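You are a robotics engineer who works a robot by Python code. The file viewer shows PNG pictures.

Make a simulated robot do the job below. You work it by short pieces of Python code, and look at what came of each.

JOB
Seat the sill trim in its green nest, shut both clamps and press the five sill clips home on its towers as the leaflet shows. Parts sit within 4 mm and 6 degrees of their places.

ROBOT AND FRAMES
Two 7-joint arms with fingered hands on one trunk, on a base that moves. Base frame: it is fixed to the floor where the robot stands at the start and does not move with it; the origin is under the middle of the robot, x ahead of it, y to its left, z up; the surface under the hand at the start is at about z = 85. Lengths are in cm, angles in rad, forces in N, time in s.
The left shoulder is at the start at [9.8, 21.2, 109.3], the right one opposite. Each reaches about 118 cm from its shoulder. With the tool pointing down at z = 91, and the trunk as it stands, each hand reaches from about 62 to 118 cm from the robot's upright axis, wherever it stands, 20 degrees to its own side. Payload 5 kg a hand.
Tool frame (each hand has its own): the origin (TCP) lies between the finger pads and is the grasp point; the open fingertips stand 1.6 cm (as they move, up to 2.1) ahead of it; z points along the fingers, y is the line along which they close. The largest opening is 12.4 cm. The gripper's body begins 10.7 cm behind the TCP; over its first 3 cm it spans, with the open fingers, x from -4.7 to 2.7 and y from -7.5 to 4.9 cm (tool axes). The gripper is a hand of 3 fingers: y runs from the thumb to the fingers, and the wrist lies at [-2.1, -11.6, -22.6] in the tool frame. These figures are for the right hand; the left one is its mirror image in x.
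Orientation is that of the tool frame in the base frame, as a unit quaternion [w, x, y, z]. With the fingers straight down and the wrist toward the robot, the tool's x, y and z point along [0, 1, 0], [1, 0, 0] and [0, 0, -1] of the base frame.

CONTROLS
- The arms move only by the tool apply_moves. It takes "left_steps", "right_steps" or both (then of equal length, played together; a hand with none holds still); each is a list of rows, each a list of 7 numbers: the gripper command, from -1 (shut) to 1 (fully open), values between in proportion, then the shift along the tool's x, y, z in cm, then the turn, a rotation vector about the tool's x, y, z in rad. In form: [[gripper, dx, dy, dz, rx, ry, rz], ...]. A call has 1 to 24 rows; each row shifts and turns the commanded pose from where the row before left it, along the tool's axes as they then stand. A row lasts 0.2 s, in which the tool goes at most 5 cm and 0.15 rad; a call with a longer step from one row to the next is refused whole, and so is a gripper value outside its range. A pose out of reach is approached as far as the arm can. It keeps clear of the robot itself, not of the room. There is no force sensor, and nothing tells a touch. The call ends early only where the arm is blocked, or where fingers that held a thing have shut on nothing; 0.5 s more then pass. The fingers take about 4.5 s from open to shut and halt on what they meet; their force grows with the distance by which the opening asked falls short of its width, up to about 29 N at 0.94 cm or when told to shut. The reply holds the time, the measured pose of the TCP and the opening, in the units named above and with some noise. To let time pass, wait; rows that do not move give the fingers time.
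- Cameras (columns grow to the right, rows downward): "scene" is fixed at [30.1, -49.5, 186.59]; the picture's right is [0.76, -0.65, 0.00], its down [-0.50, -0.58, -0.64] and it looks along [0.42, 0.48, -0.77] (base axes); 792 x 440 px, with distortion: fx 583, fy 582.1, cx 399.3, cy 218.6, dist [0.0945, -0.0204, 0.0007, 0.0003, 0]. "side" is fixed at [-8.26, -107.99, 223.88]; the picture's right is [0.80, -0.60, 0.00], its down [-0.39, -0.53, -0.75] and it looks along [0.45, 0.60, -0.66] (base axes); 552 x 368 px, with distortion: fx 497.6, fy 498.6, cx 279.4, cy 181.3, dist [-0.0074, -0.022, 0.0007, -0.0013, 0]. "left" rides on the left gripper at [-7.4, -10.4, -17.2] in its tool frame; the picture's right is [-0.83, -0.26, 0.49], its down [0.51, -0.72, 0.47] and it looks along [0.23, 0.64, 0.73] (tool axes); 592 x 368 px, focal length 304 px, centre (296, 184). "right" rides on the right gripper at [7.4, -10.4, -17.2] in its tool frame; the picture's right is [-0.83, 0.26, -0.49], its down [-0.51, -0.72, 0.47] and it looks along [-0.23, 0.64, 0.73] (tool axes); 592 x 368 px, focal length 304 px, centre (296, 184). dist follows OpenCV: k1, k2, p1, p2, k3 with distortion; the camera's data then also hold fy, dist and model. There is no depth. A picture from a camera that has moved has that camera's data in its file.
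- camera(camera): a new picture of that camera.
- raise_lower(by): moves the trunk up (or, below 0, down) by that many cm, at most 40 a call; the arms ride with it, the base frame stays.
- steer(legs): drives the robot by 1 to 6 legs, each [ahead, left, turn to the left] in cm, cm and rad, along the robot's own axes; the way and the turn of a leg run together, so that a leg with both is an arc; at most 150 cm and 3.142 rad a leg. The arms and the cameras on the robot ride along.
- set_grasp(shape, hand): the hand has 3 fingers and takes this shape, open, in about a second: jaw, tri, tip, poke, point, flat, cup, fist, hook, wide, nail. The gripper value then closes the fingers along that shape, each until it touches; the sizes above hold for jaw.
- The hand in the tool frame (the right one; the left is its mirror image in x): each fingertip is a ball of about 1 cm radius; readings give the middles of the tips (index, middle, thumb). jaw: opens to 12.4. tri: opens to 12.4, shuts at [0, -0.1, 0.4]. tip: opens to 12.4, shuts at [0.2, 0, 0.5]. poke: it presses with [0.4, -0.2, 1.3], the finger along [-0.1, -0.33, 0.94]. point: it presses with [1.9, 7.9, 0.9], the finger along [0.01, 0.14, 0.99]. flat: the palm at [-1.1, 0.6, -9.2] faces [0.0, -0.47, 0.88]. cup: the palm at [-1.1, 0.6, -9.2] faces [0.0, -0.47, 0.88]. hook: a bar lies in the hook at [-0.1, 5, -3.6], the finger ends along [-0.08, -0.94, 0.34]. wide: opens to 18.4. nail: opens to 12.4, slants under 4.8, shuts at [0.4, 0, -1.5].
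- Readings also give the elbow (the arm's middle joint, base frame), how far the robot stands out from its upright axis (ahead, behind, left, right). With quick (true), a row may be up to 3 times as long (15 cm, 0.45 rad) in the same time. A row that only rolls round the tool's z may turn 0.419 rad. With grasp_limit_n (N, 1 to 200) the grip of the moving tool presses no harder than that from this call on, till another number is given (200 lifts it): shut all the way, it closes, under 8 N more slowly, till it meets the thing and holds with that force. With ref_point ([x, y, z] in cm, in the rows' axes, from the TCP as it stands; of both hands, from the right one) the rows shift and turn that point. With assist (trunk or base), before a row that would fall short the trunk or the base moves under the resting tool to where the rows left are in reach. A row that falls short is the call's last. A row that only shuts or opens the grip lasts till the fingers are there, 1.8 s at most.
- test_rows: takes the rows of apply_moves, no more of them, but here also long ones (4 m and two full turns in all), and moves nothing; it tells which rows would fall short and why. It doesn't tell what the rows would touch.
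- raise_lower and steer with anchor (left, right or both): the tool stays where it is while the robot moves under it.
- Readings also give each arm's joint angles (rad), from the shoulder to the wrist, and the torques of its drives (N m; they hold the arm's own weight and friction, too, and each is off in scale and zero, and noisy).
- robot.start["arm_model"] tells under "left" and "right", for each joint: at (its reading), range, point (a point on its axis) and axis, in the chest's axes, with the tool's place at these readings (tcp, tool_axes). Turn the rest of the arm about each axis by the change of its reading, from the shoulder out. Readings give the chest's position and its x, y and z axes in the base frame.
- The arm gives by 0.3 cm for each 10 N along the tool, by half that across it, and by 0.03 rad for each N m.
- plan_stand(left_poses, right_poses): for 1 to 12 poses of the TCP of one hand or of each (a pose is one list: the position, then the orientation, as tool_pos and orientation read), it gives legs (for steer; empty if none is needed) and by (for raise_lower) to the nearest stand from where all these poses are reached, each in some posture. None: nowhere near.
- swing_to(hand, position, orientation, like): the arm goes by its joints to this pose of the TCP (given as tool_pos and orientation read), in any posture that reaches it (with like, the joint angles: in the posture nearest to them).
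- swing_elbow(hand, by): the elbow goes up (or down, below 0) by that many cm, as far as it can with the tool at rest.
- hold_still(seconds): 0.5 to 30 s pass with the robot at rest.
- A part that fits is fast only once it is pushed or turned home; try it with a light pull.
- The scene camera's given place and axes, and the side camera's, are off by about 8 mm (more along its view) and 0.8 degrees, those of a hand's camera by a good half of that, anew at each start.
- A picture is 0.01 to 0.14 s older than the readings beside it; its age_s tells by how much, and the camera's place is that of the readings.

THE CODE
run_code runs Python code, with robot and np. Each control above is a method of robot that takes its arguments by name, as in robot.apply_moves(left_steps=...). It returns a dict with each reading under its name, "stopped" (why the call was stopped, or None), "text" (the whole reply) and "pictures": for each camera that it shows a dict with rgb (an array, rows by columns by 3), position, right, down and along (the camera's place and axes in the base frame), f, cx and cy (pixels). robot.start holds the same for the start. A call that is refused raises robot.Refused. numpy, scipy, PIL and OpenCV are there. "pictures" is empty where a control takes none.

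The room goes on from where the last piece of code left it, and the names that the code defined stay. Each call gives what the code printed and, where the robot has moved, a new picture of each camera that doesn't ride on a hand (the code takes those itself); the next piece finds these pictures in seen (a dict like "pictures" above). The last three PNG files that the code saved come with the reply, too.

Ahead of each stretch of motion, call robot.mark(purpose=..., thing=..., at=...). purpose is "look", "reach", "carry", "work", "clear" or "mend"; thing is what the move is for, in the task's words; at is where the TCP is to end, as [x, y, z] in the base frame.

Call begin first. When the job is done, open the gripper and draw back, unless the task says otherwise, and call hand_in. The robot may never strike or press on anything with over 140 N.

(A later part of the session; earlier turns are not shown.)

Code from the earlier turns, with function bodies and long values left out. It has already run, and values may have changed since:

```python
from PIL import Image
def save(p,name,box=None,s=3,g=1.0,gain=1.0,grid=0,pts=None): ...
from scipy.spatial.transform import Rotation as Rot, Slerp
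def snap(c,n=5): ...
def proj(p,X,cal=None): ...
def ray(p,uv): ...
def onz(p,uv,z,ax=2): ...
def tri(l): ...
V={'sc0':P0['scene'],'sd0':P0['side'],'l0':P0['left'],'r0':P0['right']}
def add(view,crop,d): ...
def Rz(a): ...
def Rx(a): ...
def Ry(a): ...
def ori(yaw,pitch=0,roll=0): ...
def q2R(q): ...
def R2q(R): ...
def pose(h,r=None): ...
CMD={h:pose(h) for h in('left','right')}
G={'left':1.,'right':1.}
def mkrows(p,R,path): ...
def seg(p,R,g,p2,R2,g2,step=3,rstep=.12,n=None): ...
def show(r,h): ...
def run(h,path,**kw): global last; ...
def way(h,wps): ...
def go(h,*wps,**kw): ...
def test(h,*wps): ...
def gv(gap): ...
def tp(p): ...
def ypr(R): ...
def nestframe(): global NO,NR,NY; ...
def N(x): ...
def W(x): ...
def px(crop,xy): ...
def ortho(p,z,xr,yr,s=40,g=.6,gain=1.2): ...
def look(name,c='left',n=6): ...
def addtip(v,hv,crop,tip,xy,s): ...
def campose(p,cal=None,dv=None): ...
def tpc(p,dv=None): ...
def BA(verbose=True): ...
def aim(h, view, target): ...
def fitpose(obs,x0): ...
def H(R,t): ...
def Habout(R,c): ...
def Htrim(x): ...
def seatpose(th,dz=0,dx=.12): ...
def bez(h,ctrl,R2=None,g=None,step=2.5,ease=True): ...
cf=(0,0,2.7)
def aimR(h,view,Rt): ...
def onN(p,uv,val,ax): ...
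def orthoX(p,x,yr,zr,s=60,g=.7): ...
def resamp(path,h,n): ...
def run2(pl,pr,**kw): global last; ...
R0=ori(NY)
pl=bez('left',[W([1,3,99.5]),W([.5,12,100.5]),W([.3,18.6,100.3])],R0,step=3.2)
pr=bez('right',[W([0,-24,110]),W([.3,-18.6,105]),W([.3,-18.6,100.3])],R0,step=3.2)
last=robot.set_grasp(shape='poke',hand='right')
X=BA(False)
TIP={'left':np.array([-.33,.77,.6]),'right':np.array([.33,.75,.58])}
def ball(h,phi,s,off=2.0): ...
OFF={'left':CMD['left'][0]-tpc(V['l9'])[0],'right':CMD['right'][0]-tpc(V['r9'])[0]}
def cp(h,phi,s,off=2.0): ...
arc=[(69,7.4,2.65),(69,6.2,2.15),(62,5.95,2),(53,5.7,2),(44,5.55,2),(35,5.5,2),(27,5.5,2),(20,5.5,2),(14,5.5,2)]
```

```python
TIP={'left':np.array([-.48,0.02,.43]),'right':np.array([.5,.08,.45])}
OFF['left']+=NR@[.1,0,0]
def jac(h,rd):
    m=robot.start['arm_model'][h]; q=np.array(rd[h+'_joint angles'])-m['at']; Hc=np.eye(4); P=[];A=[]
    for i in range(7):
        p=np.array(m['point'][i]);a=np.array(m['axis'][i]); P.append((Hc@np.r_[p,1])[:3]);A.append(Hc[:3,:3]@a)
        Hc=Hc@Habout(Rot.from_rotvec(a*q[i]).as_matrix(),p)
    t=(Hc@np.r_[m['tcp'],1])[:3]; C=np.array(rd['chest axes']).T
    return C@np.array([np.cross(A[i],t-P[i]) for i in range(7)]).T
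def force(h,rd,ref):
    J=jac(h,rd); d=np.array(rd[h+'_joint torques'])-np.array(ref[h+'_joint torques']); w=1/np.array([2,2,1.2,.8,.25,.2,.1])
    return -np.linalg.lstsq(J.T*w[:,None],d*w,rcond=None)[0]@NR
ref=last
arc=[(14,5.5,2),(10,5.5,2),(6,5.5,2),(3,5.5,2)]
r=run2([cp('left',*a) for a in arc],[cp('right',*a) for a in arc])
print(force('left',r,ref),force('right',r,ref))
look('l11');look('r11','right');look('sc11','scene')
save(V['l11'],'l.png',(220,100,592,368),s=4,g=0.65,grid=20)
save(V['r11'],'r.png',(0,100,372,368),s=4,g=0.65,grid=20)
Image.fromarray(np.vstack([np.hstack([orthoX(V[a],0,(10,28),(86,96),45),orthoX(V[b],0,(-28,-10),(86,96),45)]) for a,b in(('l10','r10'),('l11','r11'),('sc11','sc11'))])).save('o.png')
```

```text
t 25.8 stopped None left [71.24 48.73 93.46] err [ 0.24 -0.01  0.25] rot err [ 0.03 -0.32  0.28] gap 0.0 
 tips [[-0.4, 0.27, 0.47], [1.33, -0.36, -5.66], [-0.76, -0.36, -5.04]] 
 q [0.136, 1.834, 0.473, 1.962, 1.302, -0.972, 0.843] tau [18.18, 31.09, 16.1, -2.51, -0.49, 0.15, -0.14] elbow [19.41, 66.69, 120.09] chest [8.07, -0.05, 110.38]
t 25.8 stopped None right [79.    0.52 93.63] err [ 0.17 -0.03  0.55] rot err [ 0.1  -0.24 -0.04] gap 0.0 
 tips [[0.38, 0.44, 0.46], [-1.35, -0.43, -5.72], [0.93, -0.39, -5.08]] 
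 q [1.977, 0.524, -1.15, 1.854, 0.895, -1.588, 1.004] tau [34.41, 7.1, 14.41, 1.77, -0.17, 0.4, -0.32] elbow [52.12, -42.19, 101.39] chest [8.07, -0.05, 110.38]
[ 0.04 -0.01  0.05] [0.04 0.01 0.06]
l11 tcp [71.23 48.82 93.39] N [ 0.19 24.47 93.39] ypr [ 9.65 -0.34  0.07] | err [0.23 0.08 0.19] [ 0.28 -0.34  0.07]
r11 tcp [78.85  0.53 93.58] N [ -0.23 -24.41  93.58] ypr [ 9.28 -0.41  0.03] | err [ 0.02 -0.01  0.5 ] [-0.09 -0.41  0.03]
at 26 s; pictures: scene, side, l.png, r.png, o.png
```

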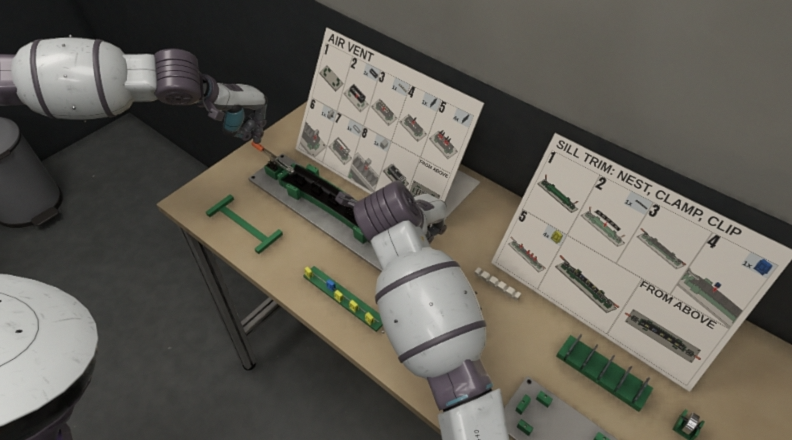

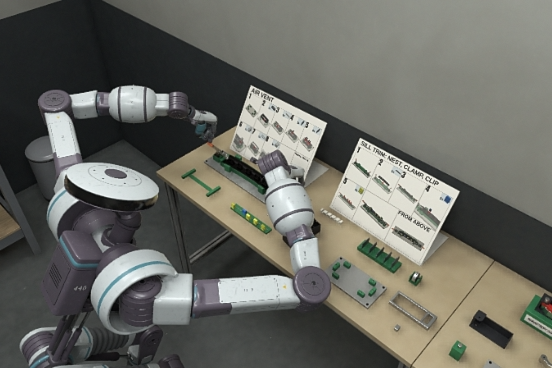

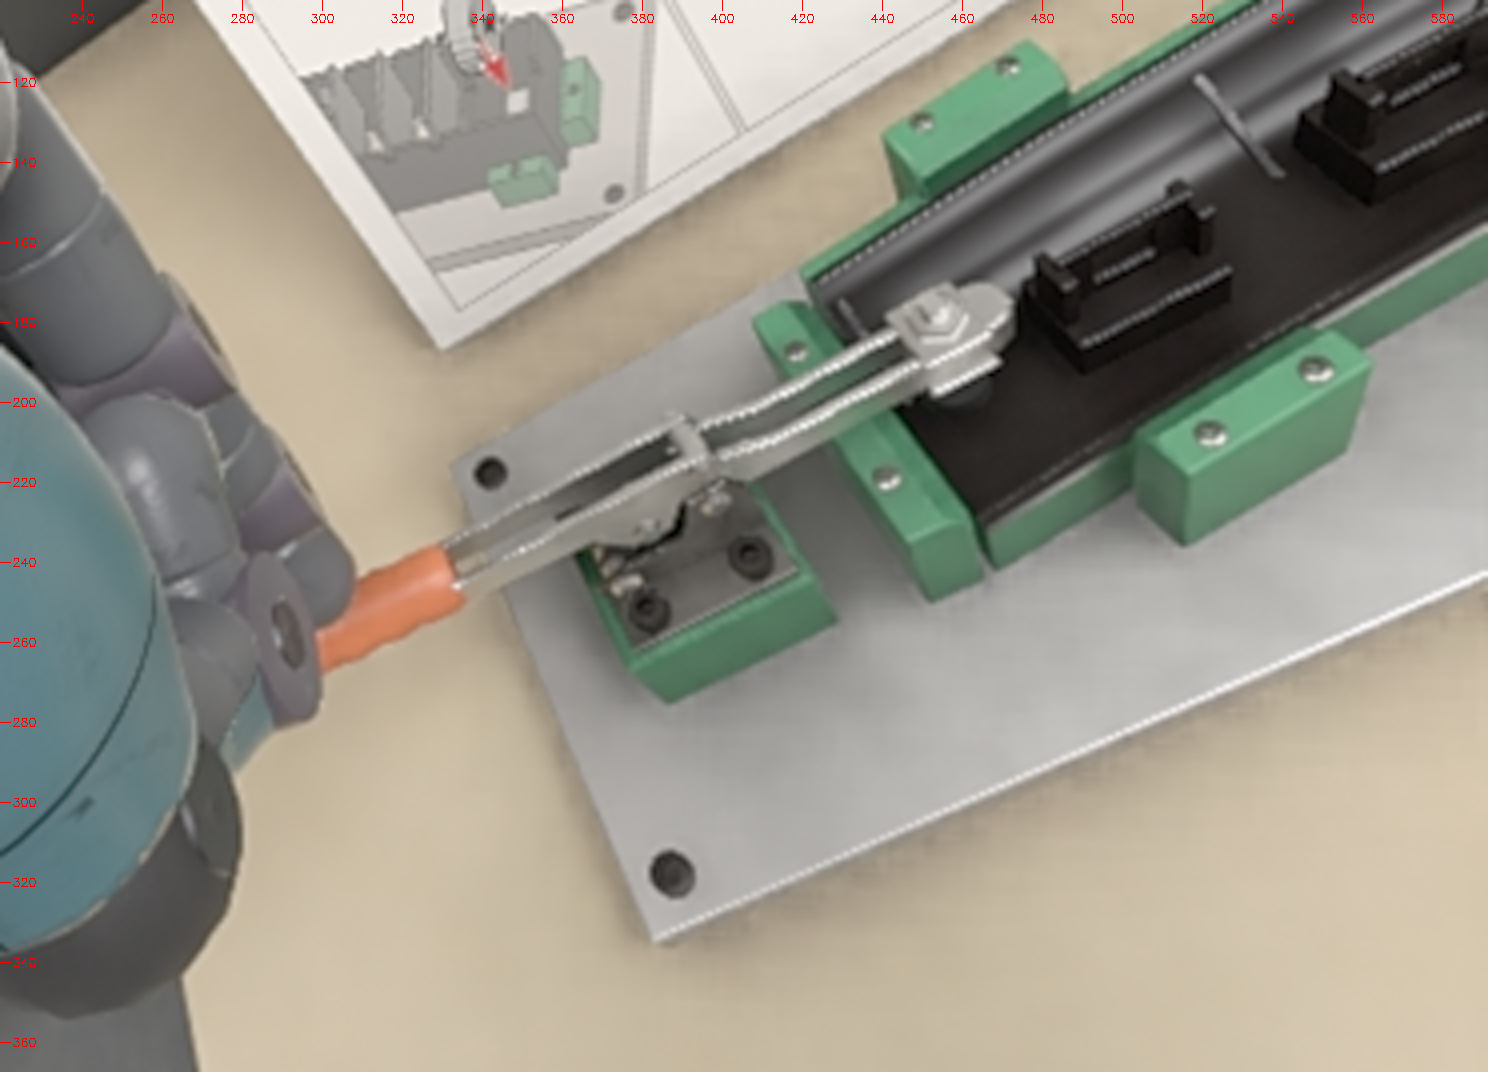

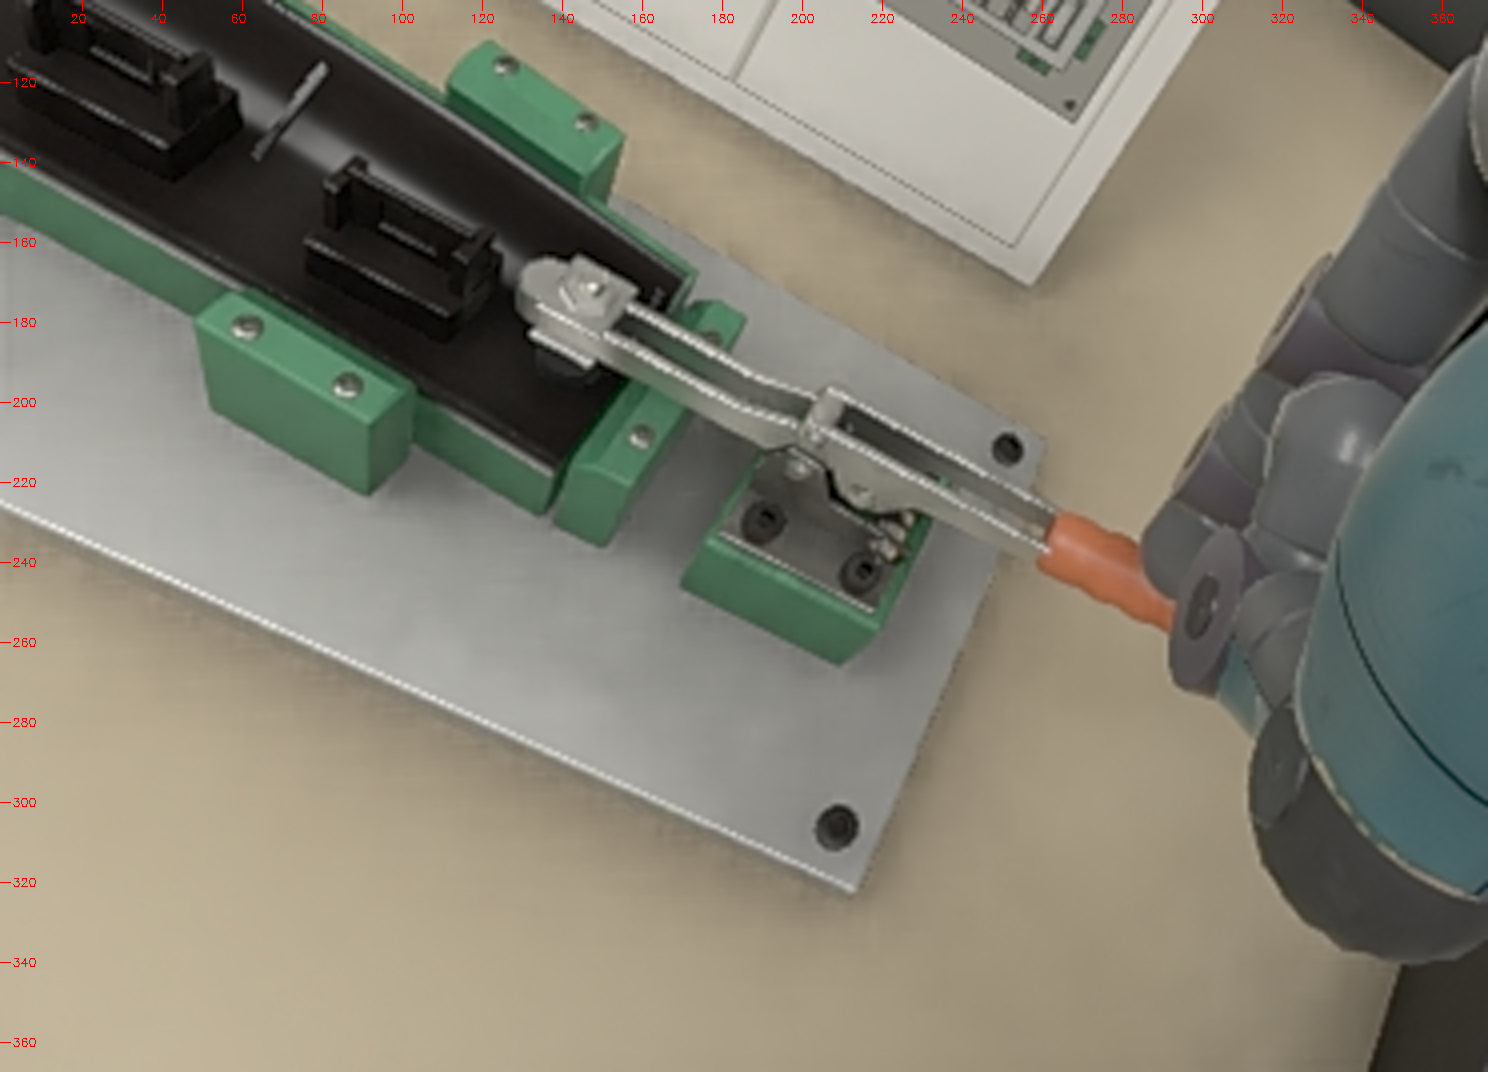

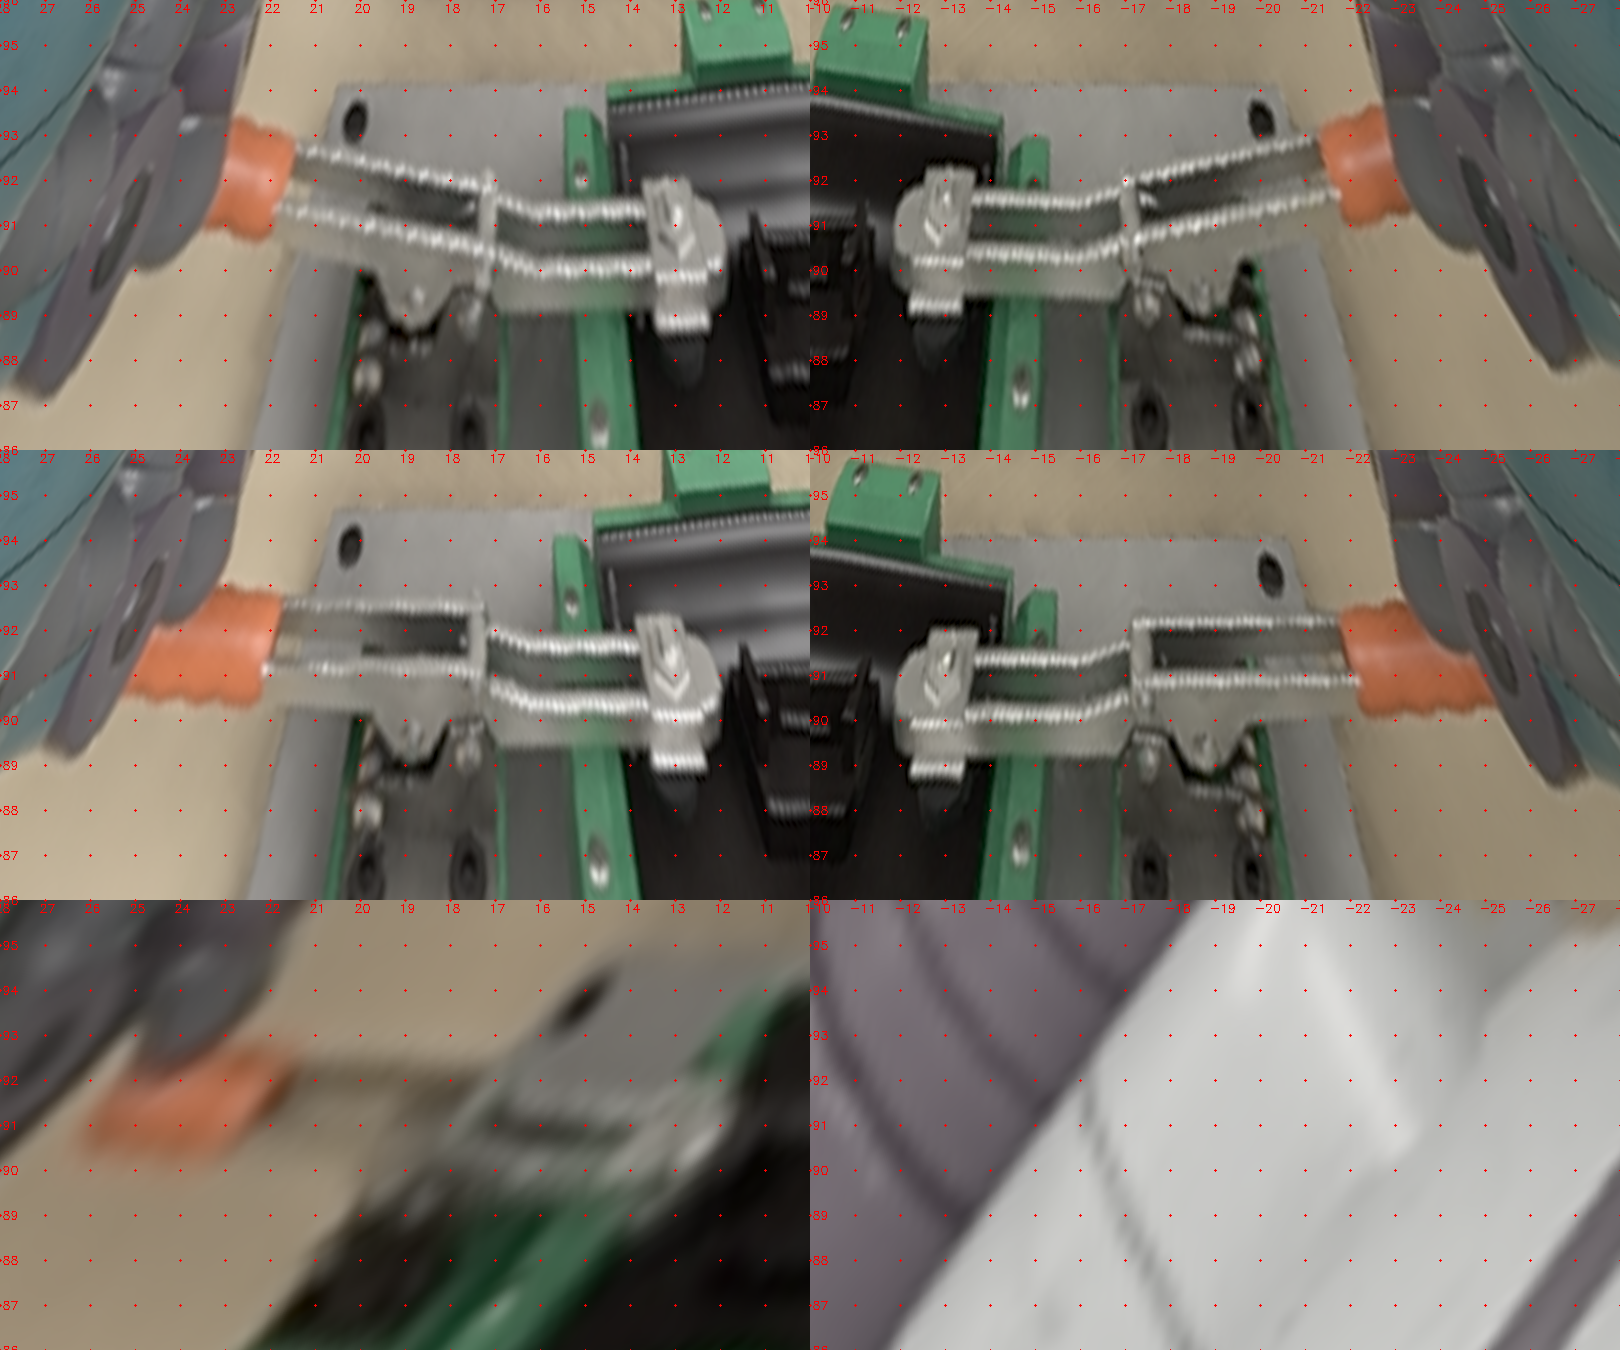

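```python
_force=force
def force(h,rd,ref): return 100*_force(h,rd,ref)
r=run2([(CMD['left'][0]+NR@[-.12,0,-.45],R0,G['left'])],[(CMD['right'][0]+NR@[-.08,0,-.4],R0,G['right'])])
print(force('left',r,ref),force('right',r,ref))
look('l12');look('r12','right');look('sc12','scene')
Image.fromarray(np.vstack([np.hstack([orthoX(V[a],0,(10,28),(86,96),45),orthoX(V[b],0,(-28,-10),(86,96),45)]) for a,b in(('l11','r11'),('l12','r12'))]+[np.hstack([orthoX(V[a],0,(10,28),(86,96),45) for a in('sc11','sc12')])])).save('o.png')
```

```text
t 26.5 stopped None left [71.32 48.77 93.43] err [0.44 0.05 0.67] rot err [ 0.13 -0.56  0.12] gap 0.0 
 tips [[-0.41, 0.34, 0.39], [1.33, -0.36, -5.66], [-0.76, -0.36, -5.04]] 
 q [0.138, 1.831, 0.471, 1.965, 1.295, -0.97, 0.846] tau [13.81, 29.11, 11.22, -0.74, 0.4, -0.89, -0.24] elbow [19.05, 67.27, 120.12] chest [8.08, -0.05, 110.38]
t 26.5 stopped None right [79.07  0.53 93.58] err [ 0.32 -0.    0.9 ] rot err [ 0.29 -0.55 -0.13] gap 0.0 
 tips [[0.36, 0.2, 0.55], [-1.35, -0.43, -5.72], [0.93, -0.39, -5.08]] 
 q [1.974, 0.525, -1.15, 1.855, 0.89, -1.583, 1.004] tau [30.59, 7.39, 10.13, 2.2, 1.07, -1.0, -0.34] elbow [52.41, -42.21, 101.03] chest [8.08, -0.05, 110.38]
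[ 6.62 -0.89 11.87] [ 8.05  2.56 12.39]
l12 tcp [71.14 48.71 93.18] N [ 0.09 24.38 93.18] ypr [ 9.58 -0.65  0.01] | err [ 0.26 -0.01  0.42] [ 0.2  -0.65  0.01]
r12 tcp [78.98  0.56 93.38] N [ -0.09 -24.4   93.38] ypr [ 9.3  -0.57  0.13] | err [0.23 0.03 0.69] [-0.08 -0.57  0.13]
at 26 s; pictures: scene, side, o.png
```

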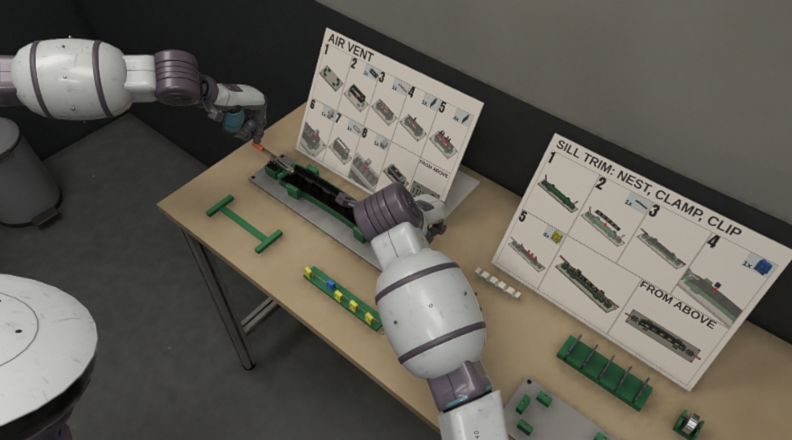

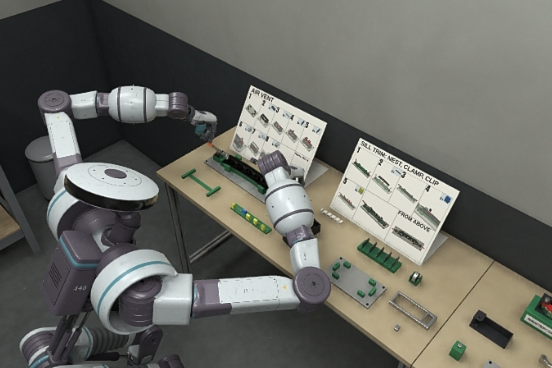

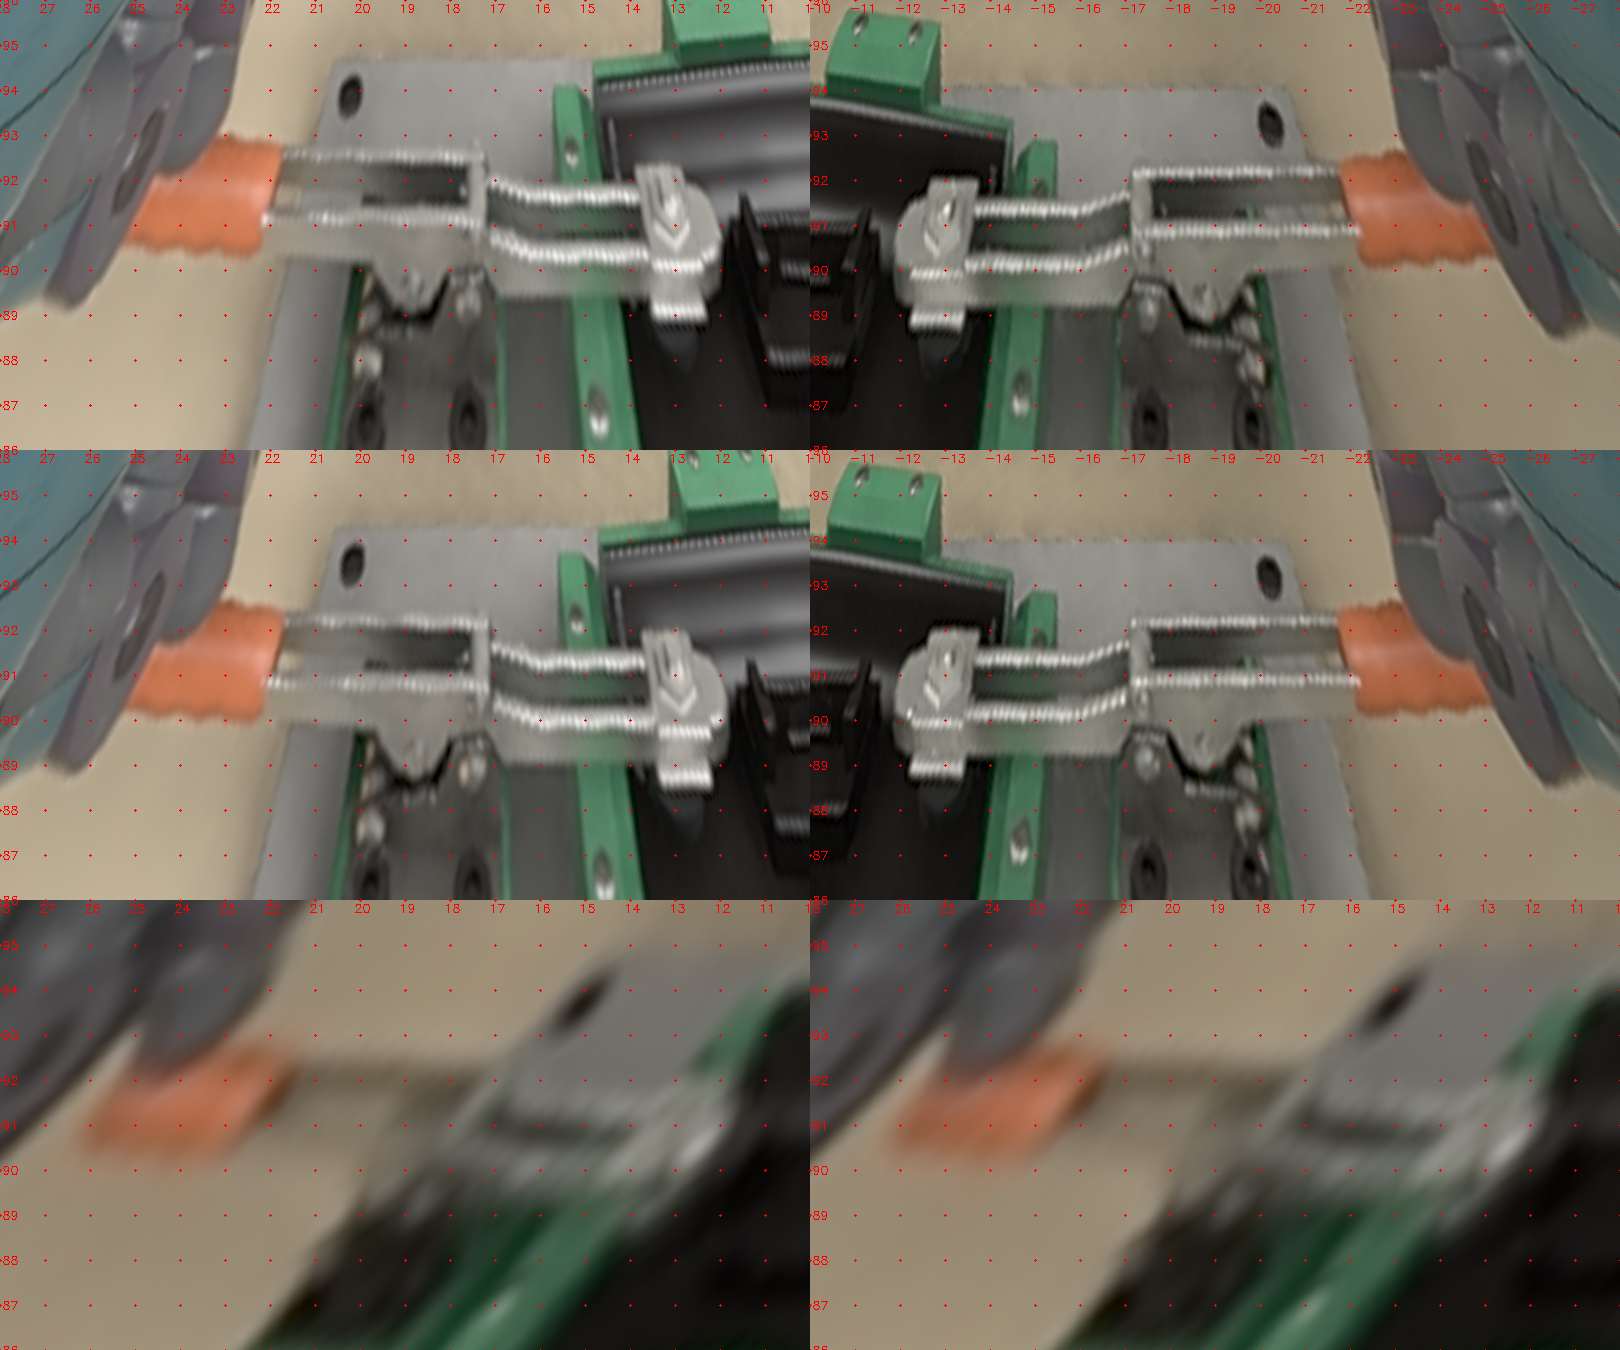

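```python
test('right',dict(p=W([0,-26,99])),dict(p=W([2,-37,108]),R=ori(NY+30)))
robot.mark(purpose='clear',thing='both clamps',at=W([-6,14,100]).tolist())
pl=bez('left',[W([0,24.4,98]),W([-1,22,100]),W([-6,14,100])],R0,step=2.6)
pr=bez('right',[W([0,-24.4,99]),W([1,-29,104]),W([2,-37,108])],ori(NY+30),step=3.2)
r=run2(pl,pr)
last=robot.set_grasp(shape='tip',hand='left'); G['left']=1.;show(last,'left')
look('l13');look('r13','right');look('sc13','scene')
save(V['l13'],'l.png',s=2.7,g=0.65,grid=20)
save(V['r13'],'r.png',s=2.7,g=0.65,grid=20)
```

```text
every row is in reach
right fingertips at the last pose, as now bent (base frame): [[83.2, -11.1, 107.7], [83.7, -12.9, 113.9], [82.3, -11.2, 113.2]]
t 29.0 stopped None left [66.96 37.49 99.96] err [ 0.11  0.02 -0.04] rot err [ 0.17 -0.15  0.28] gap 0.0 
 tips [[-0.51, 0.05, 0.39], [1.33, -0.36, -5.66], [-0.82, -0.53, -4.98]] 
 q [0.208, 1.948, 0.555, 2.154, 1.353, -1.11, 1.073] tau [22.32, 28.86, 18.17, -5.15, -0.61, 0.76, 0.01] elbow [20.28, 65.16, 125.69] chest [8.25, 0.01, 110.45]
t 29.0 stopped None right [ 83.11 -11.67 108.08] err [-0.01 -0.15  0.08] rot err [-0.05 -0.1  -0.02] gap 0.0 
 tips [[0.41, 0.06, 0.49], [-1.35, -0.43, -5.72], [0.93, -0.39, -5.08]] 
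 q [2.103, 0.658, -0.958, 1.609, 1.374, -1.492, 0.187] tau [38.91, 3.43, 18.3, 3.36, 0.0, 1.69, 0.24] elbow [49.41, -47.9, 107.34] chest [8.25, 0.01, 110.45]
t 29.9 stopped None left [66.95 37.48 99.96] err [ 0.1   0.01 -0.04] rot err [ 0.17 -0.15  0.28] gap 11.15 
 tips [[-0.04, 6.56, 0.54], [1.33, -0.36, -5.66], [0.01, -6.78, 0.3]] 
 q [0.208, 1.948, 0.555, 2.154, 1.353, -1.11, 1.073] tau [21.57, 28.51, 17.39, -5.54, -0.74, 0.88, 0.09] elbow [20.28, 65.16, 125.69] chest [8.25, -0.0, 110.45]
l13 tcp [66.84 37.46 99.89] N [-6.01 13.99 99.89] ypr [ 9.76 -0.18  0.16] | err [-0.   -0.01 -0.11] [ 0.38 -0.18  0.16]
r13 tcp [ 83.08 -11.74 108.05] N [  1.93 -37.21 108.05] ypr [39.45 -0.05 -0.2 ] | err [-0.03 -0.22  0.05] [-0.01 -0.05 -0.2 ]
at 30 s; pictures: scene, side, l.png, r.png
```

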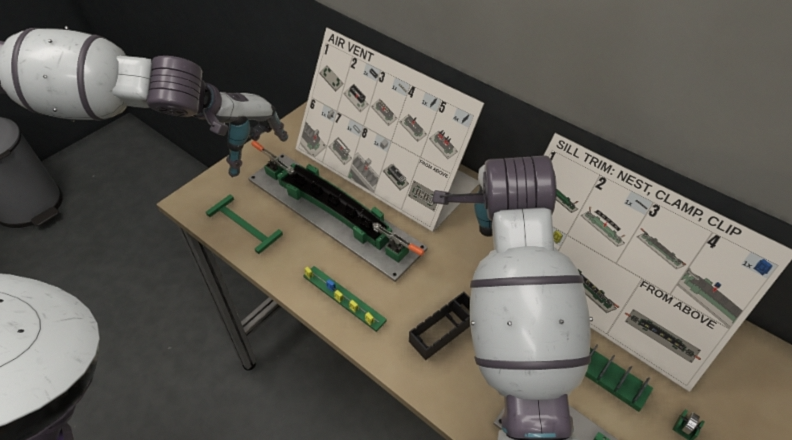

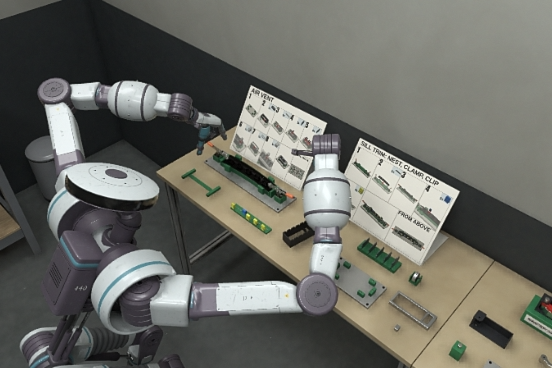

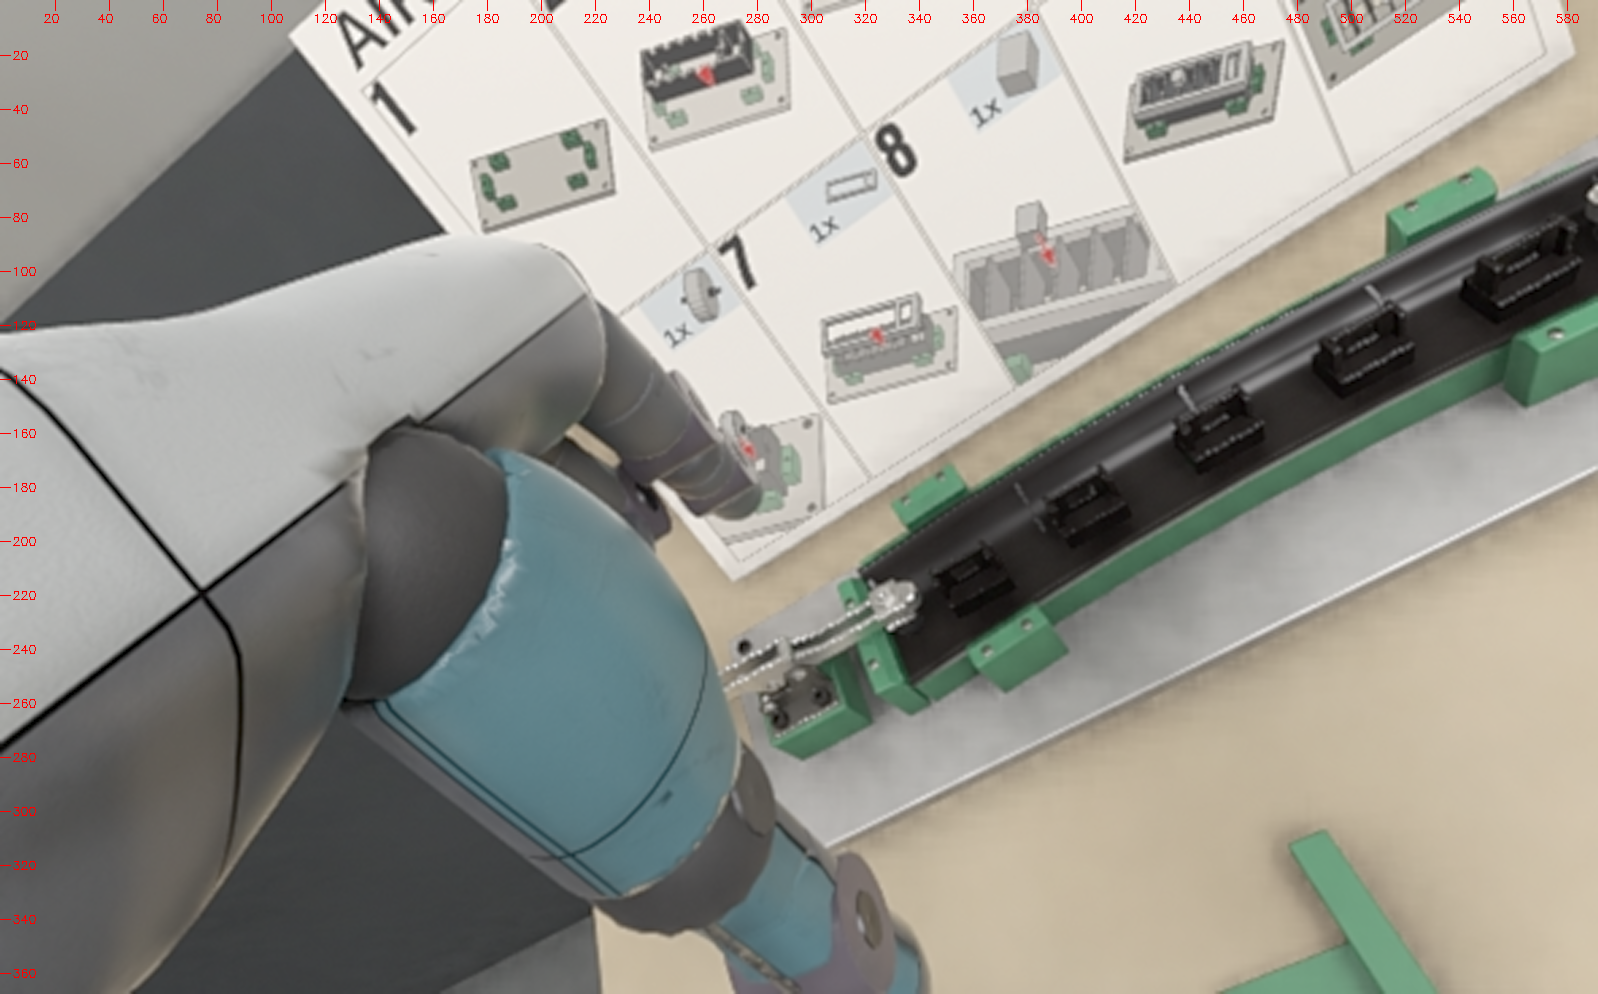

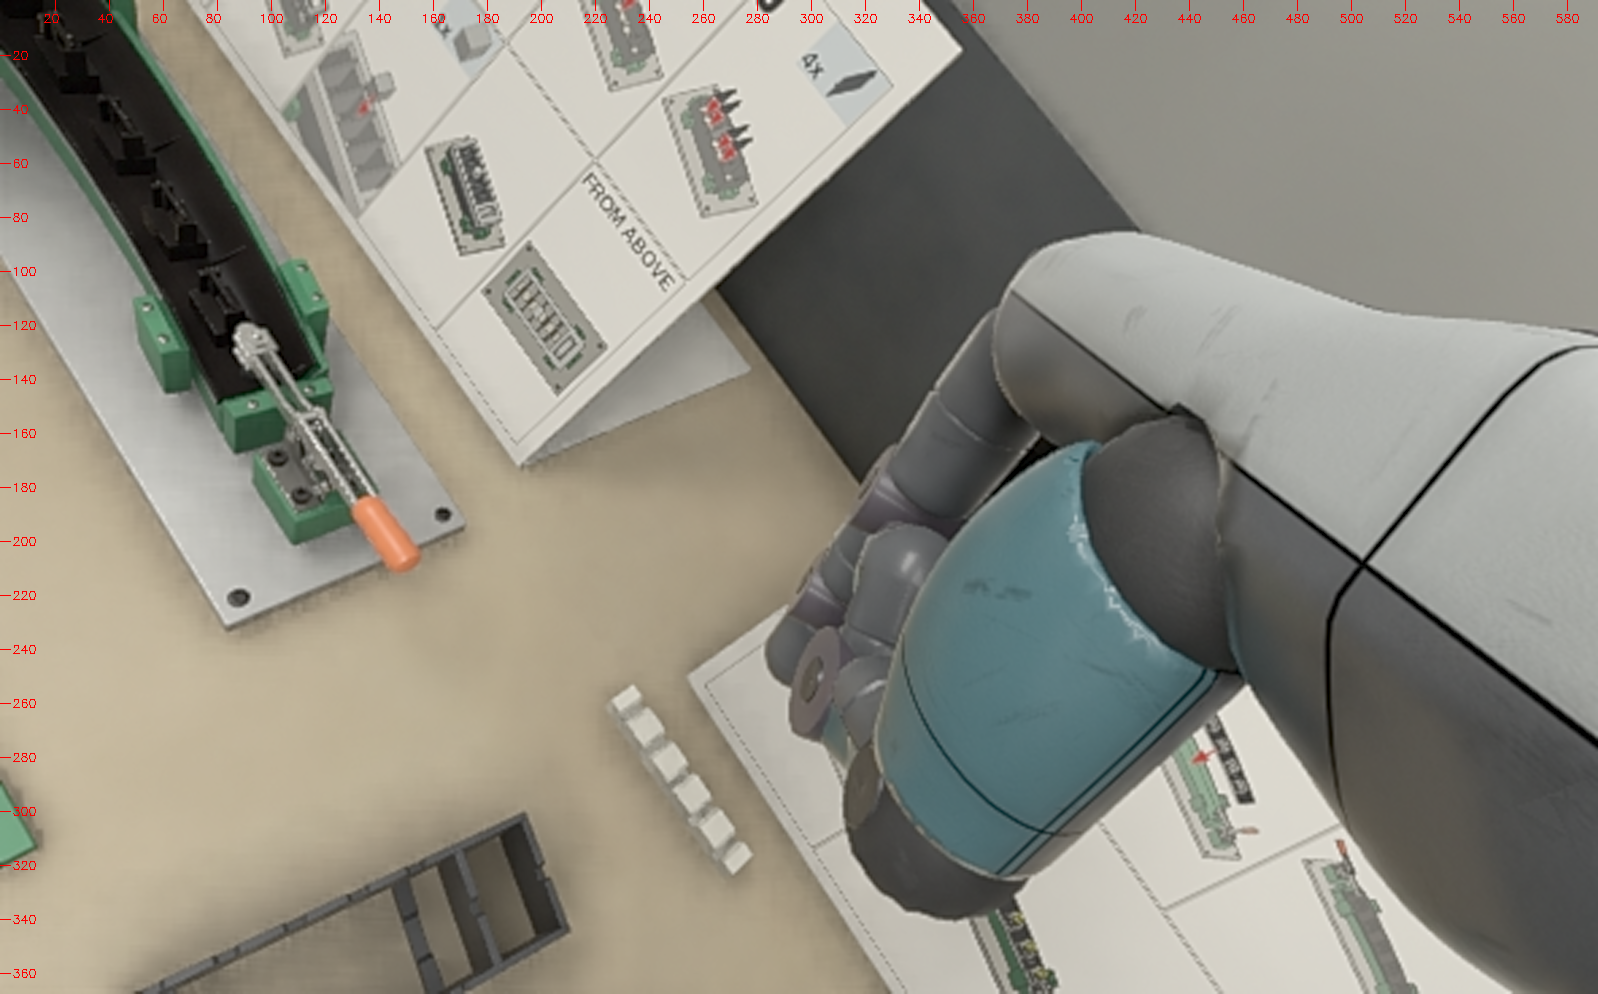

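```python
robot.mark(purpose='reach',thing='blue sill clip',at=W([-15,-13.6,87.5]).tolist())
pl=bez('left',[W([-13,-2,100]),W([-15,-12.5,98]),W([-15.1,-13.3,91.5])],ori(NY-.3),g=gv(2.6),step=3.3)
r=run('left',pl)
look('l14');look('sc14','scene')
save(V['l14'],'l.png',s=2.7,g=0.8,grid=20)
save(V['l14'],'l2.png',(240,200,480,340),s=6.5,g=0.9,grid=10)
save(V['sc14'],'s.png',(290,235,390,335),s=12,g=0.7,grid=10)
```

```text
t 32.5 stopped None left [62.57  9.14 91.5 ] err [0.22 0.09 0.  ] rot err [ 0.1  -0.24  0.18] gap 2.69 
 tips [[-0.24, 1.73, 0.4], [1.29, -0.41, -5.84], [-0.01, -2.22, 0.33]] 
 q [-0.328, 2.438, 1.023, 2.334, 1.161, -1.286, 1.841] tau [31.35, 8.0, 15.21, -3.86, -1.19, 0.16, -0.02] elbow [42.06, 49.74, 130.04] chest [8.1, 0.04, 110.4]
l14 tcp [62.59  9.16 91.5 ] N [-14.85 -13.23  91.5 ] ypr [ 9.32 -0.25  0.11] | err [ 0.24  0.11 -0.  ] [ 0.16 -0.25  0.11]
at 32 s; pictures: scene, side, l.png, l2.png, s.png
```

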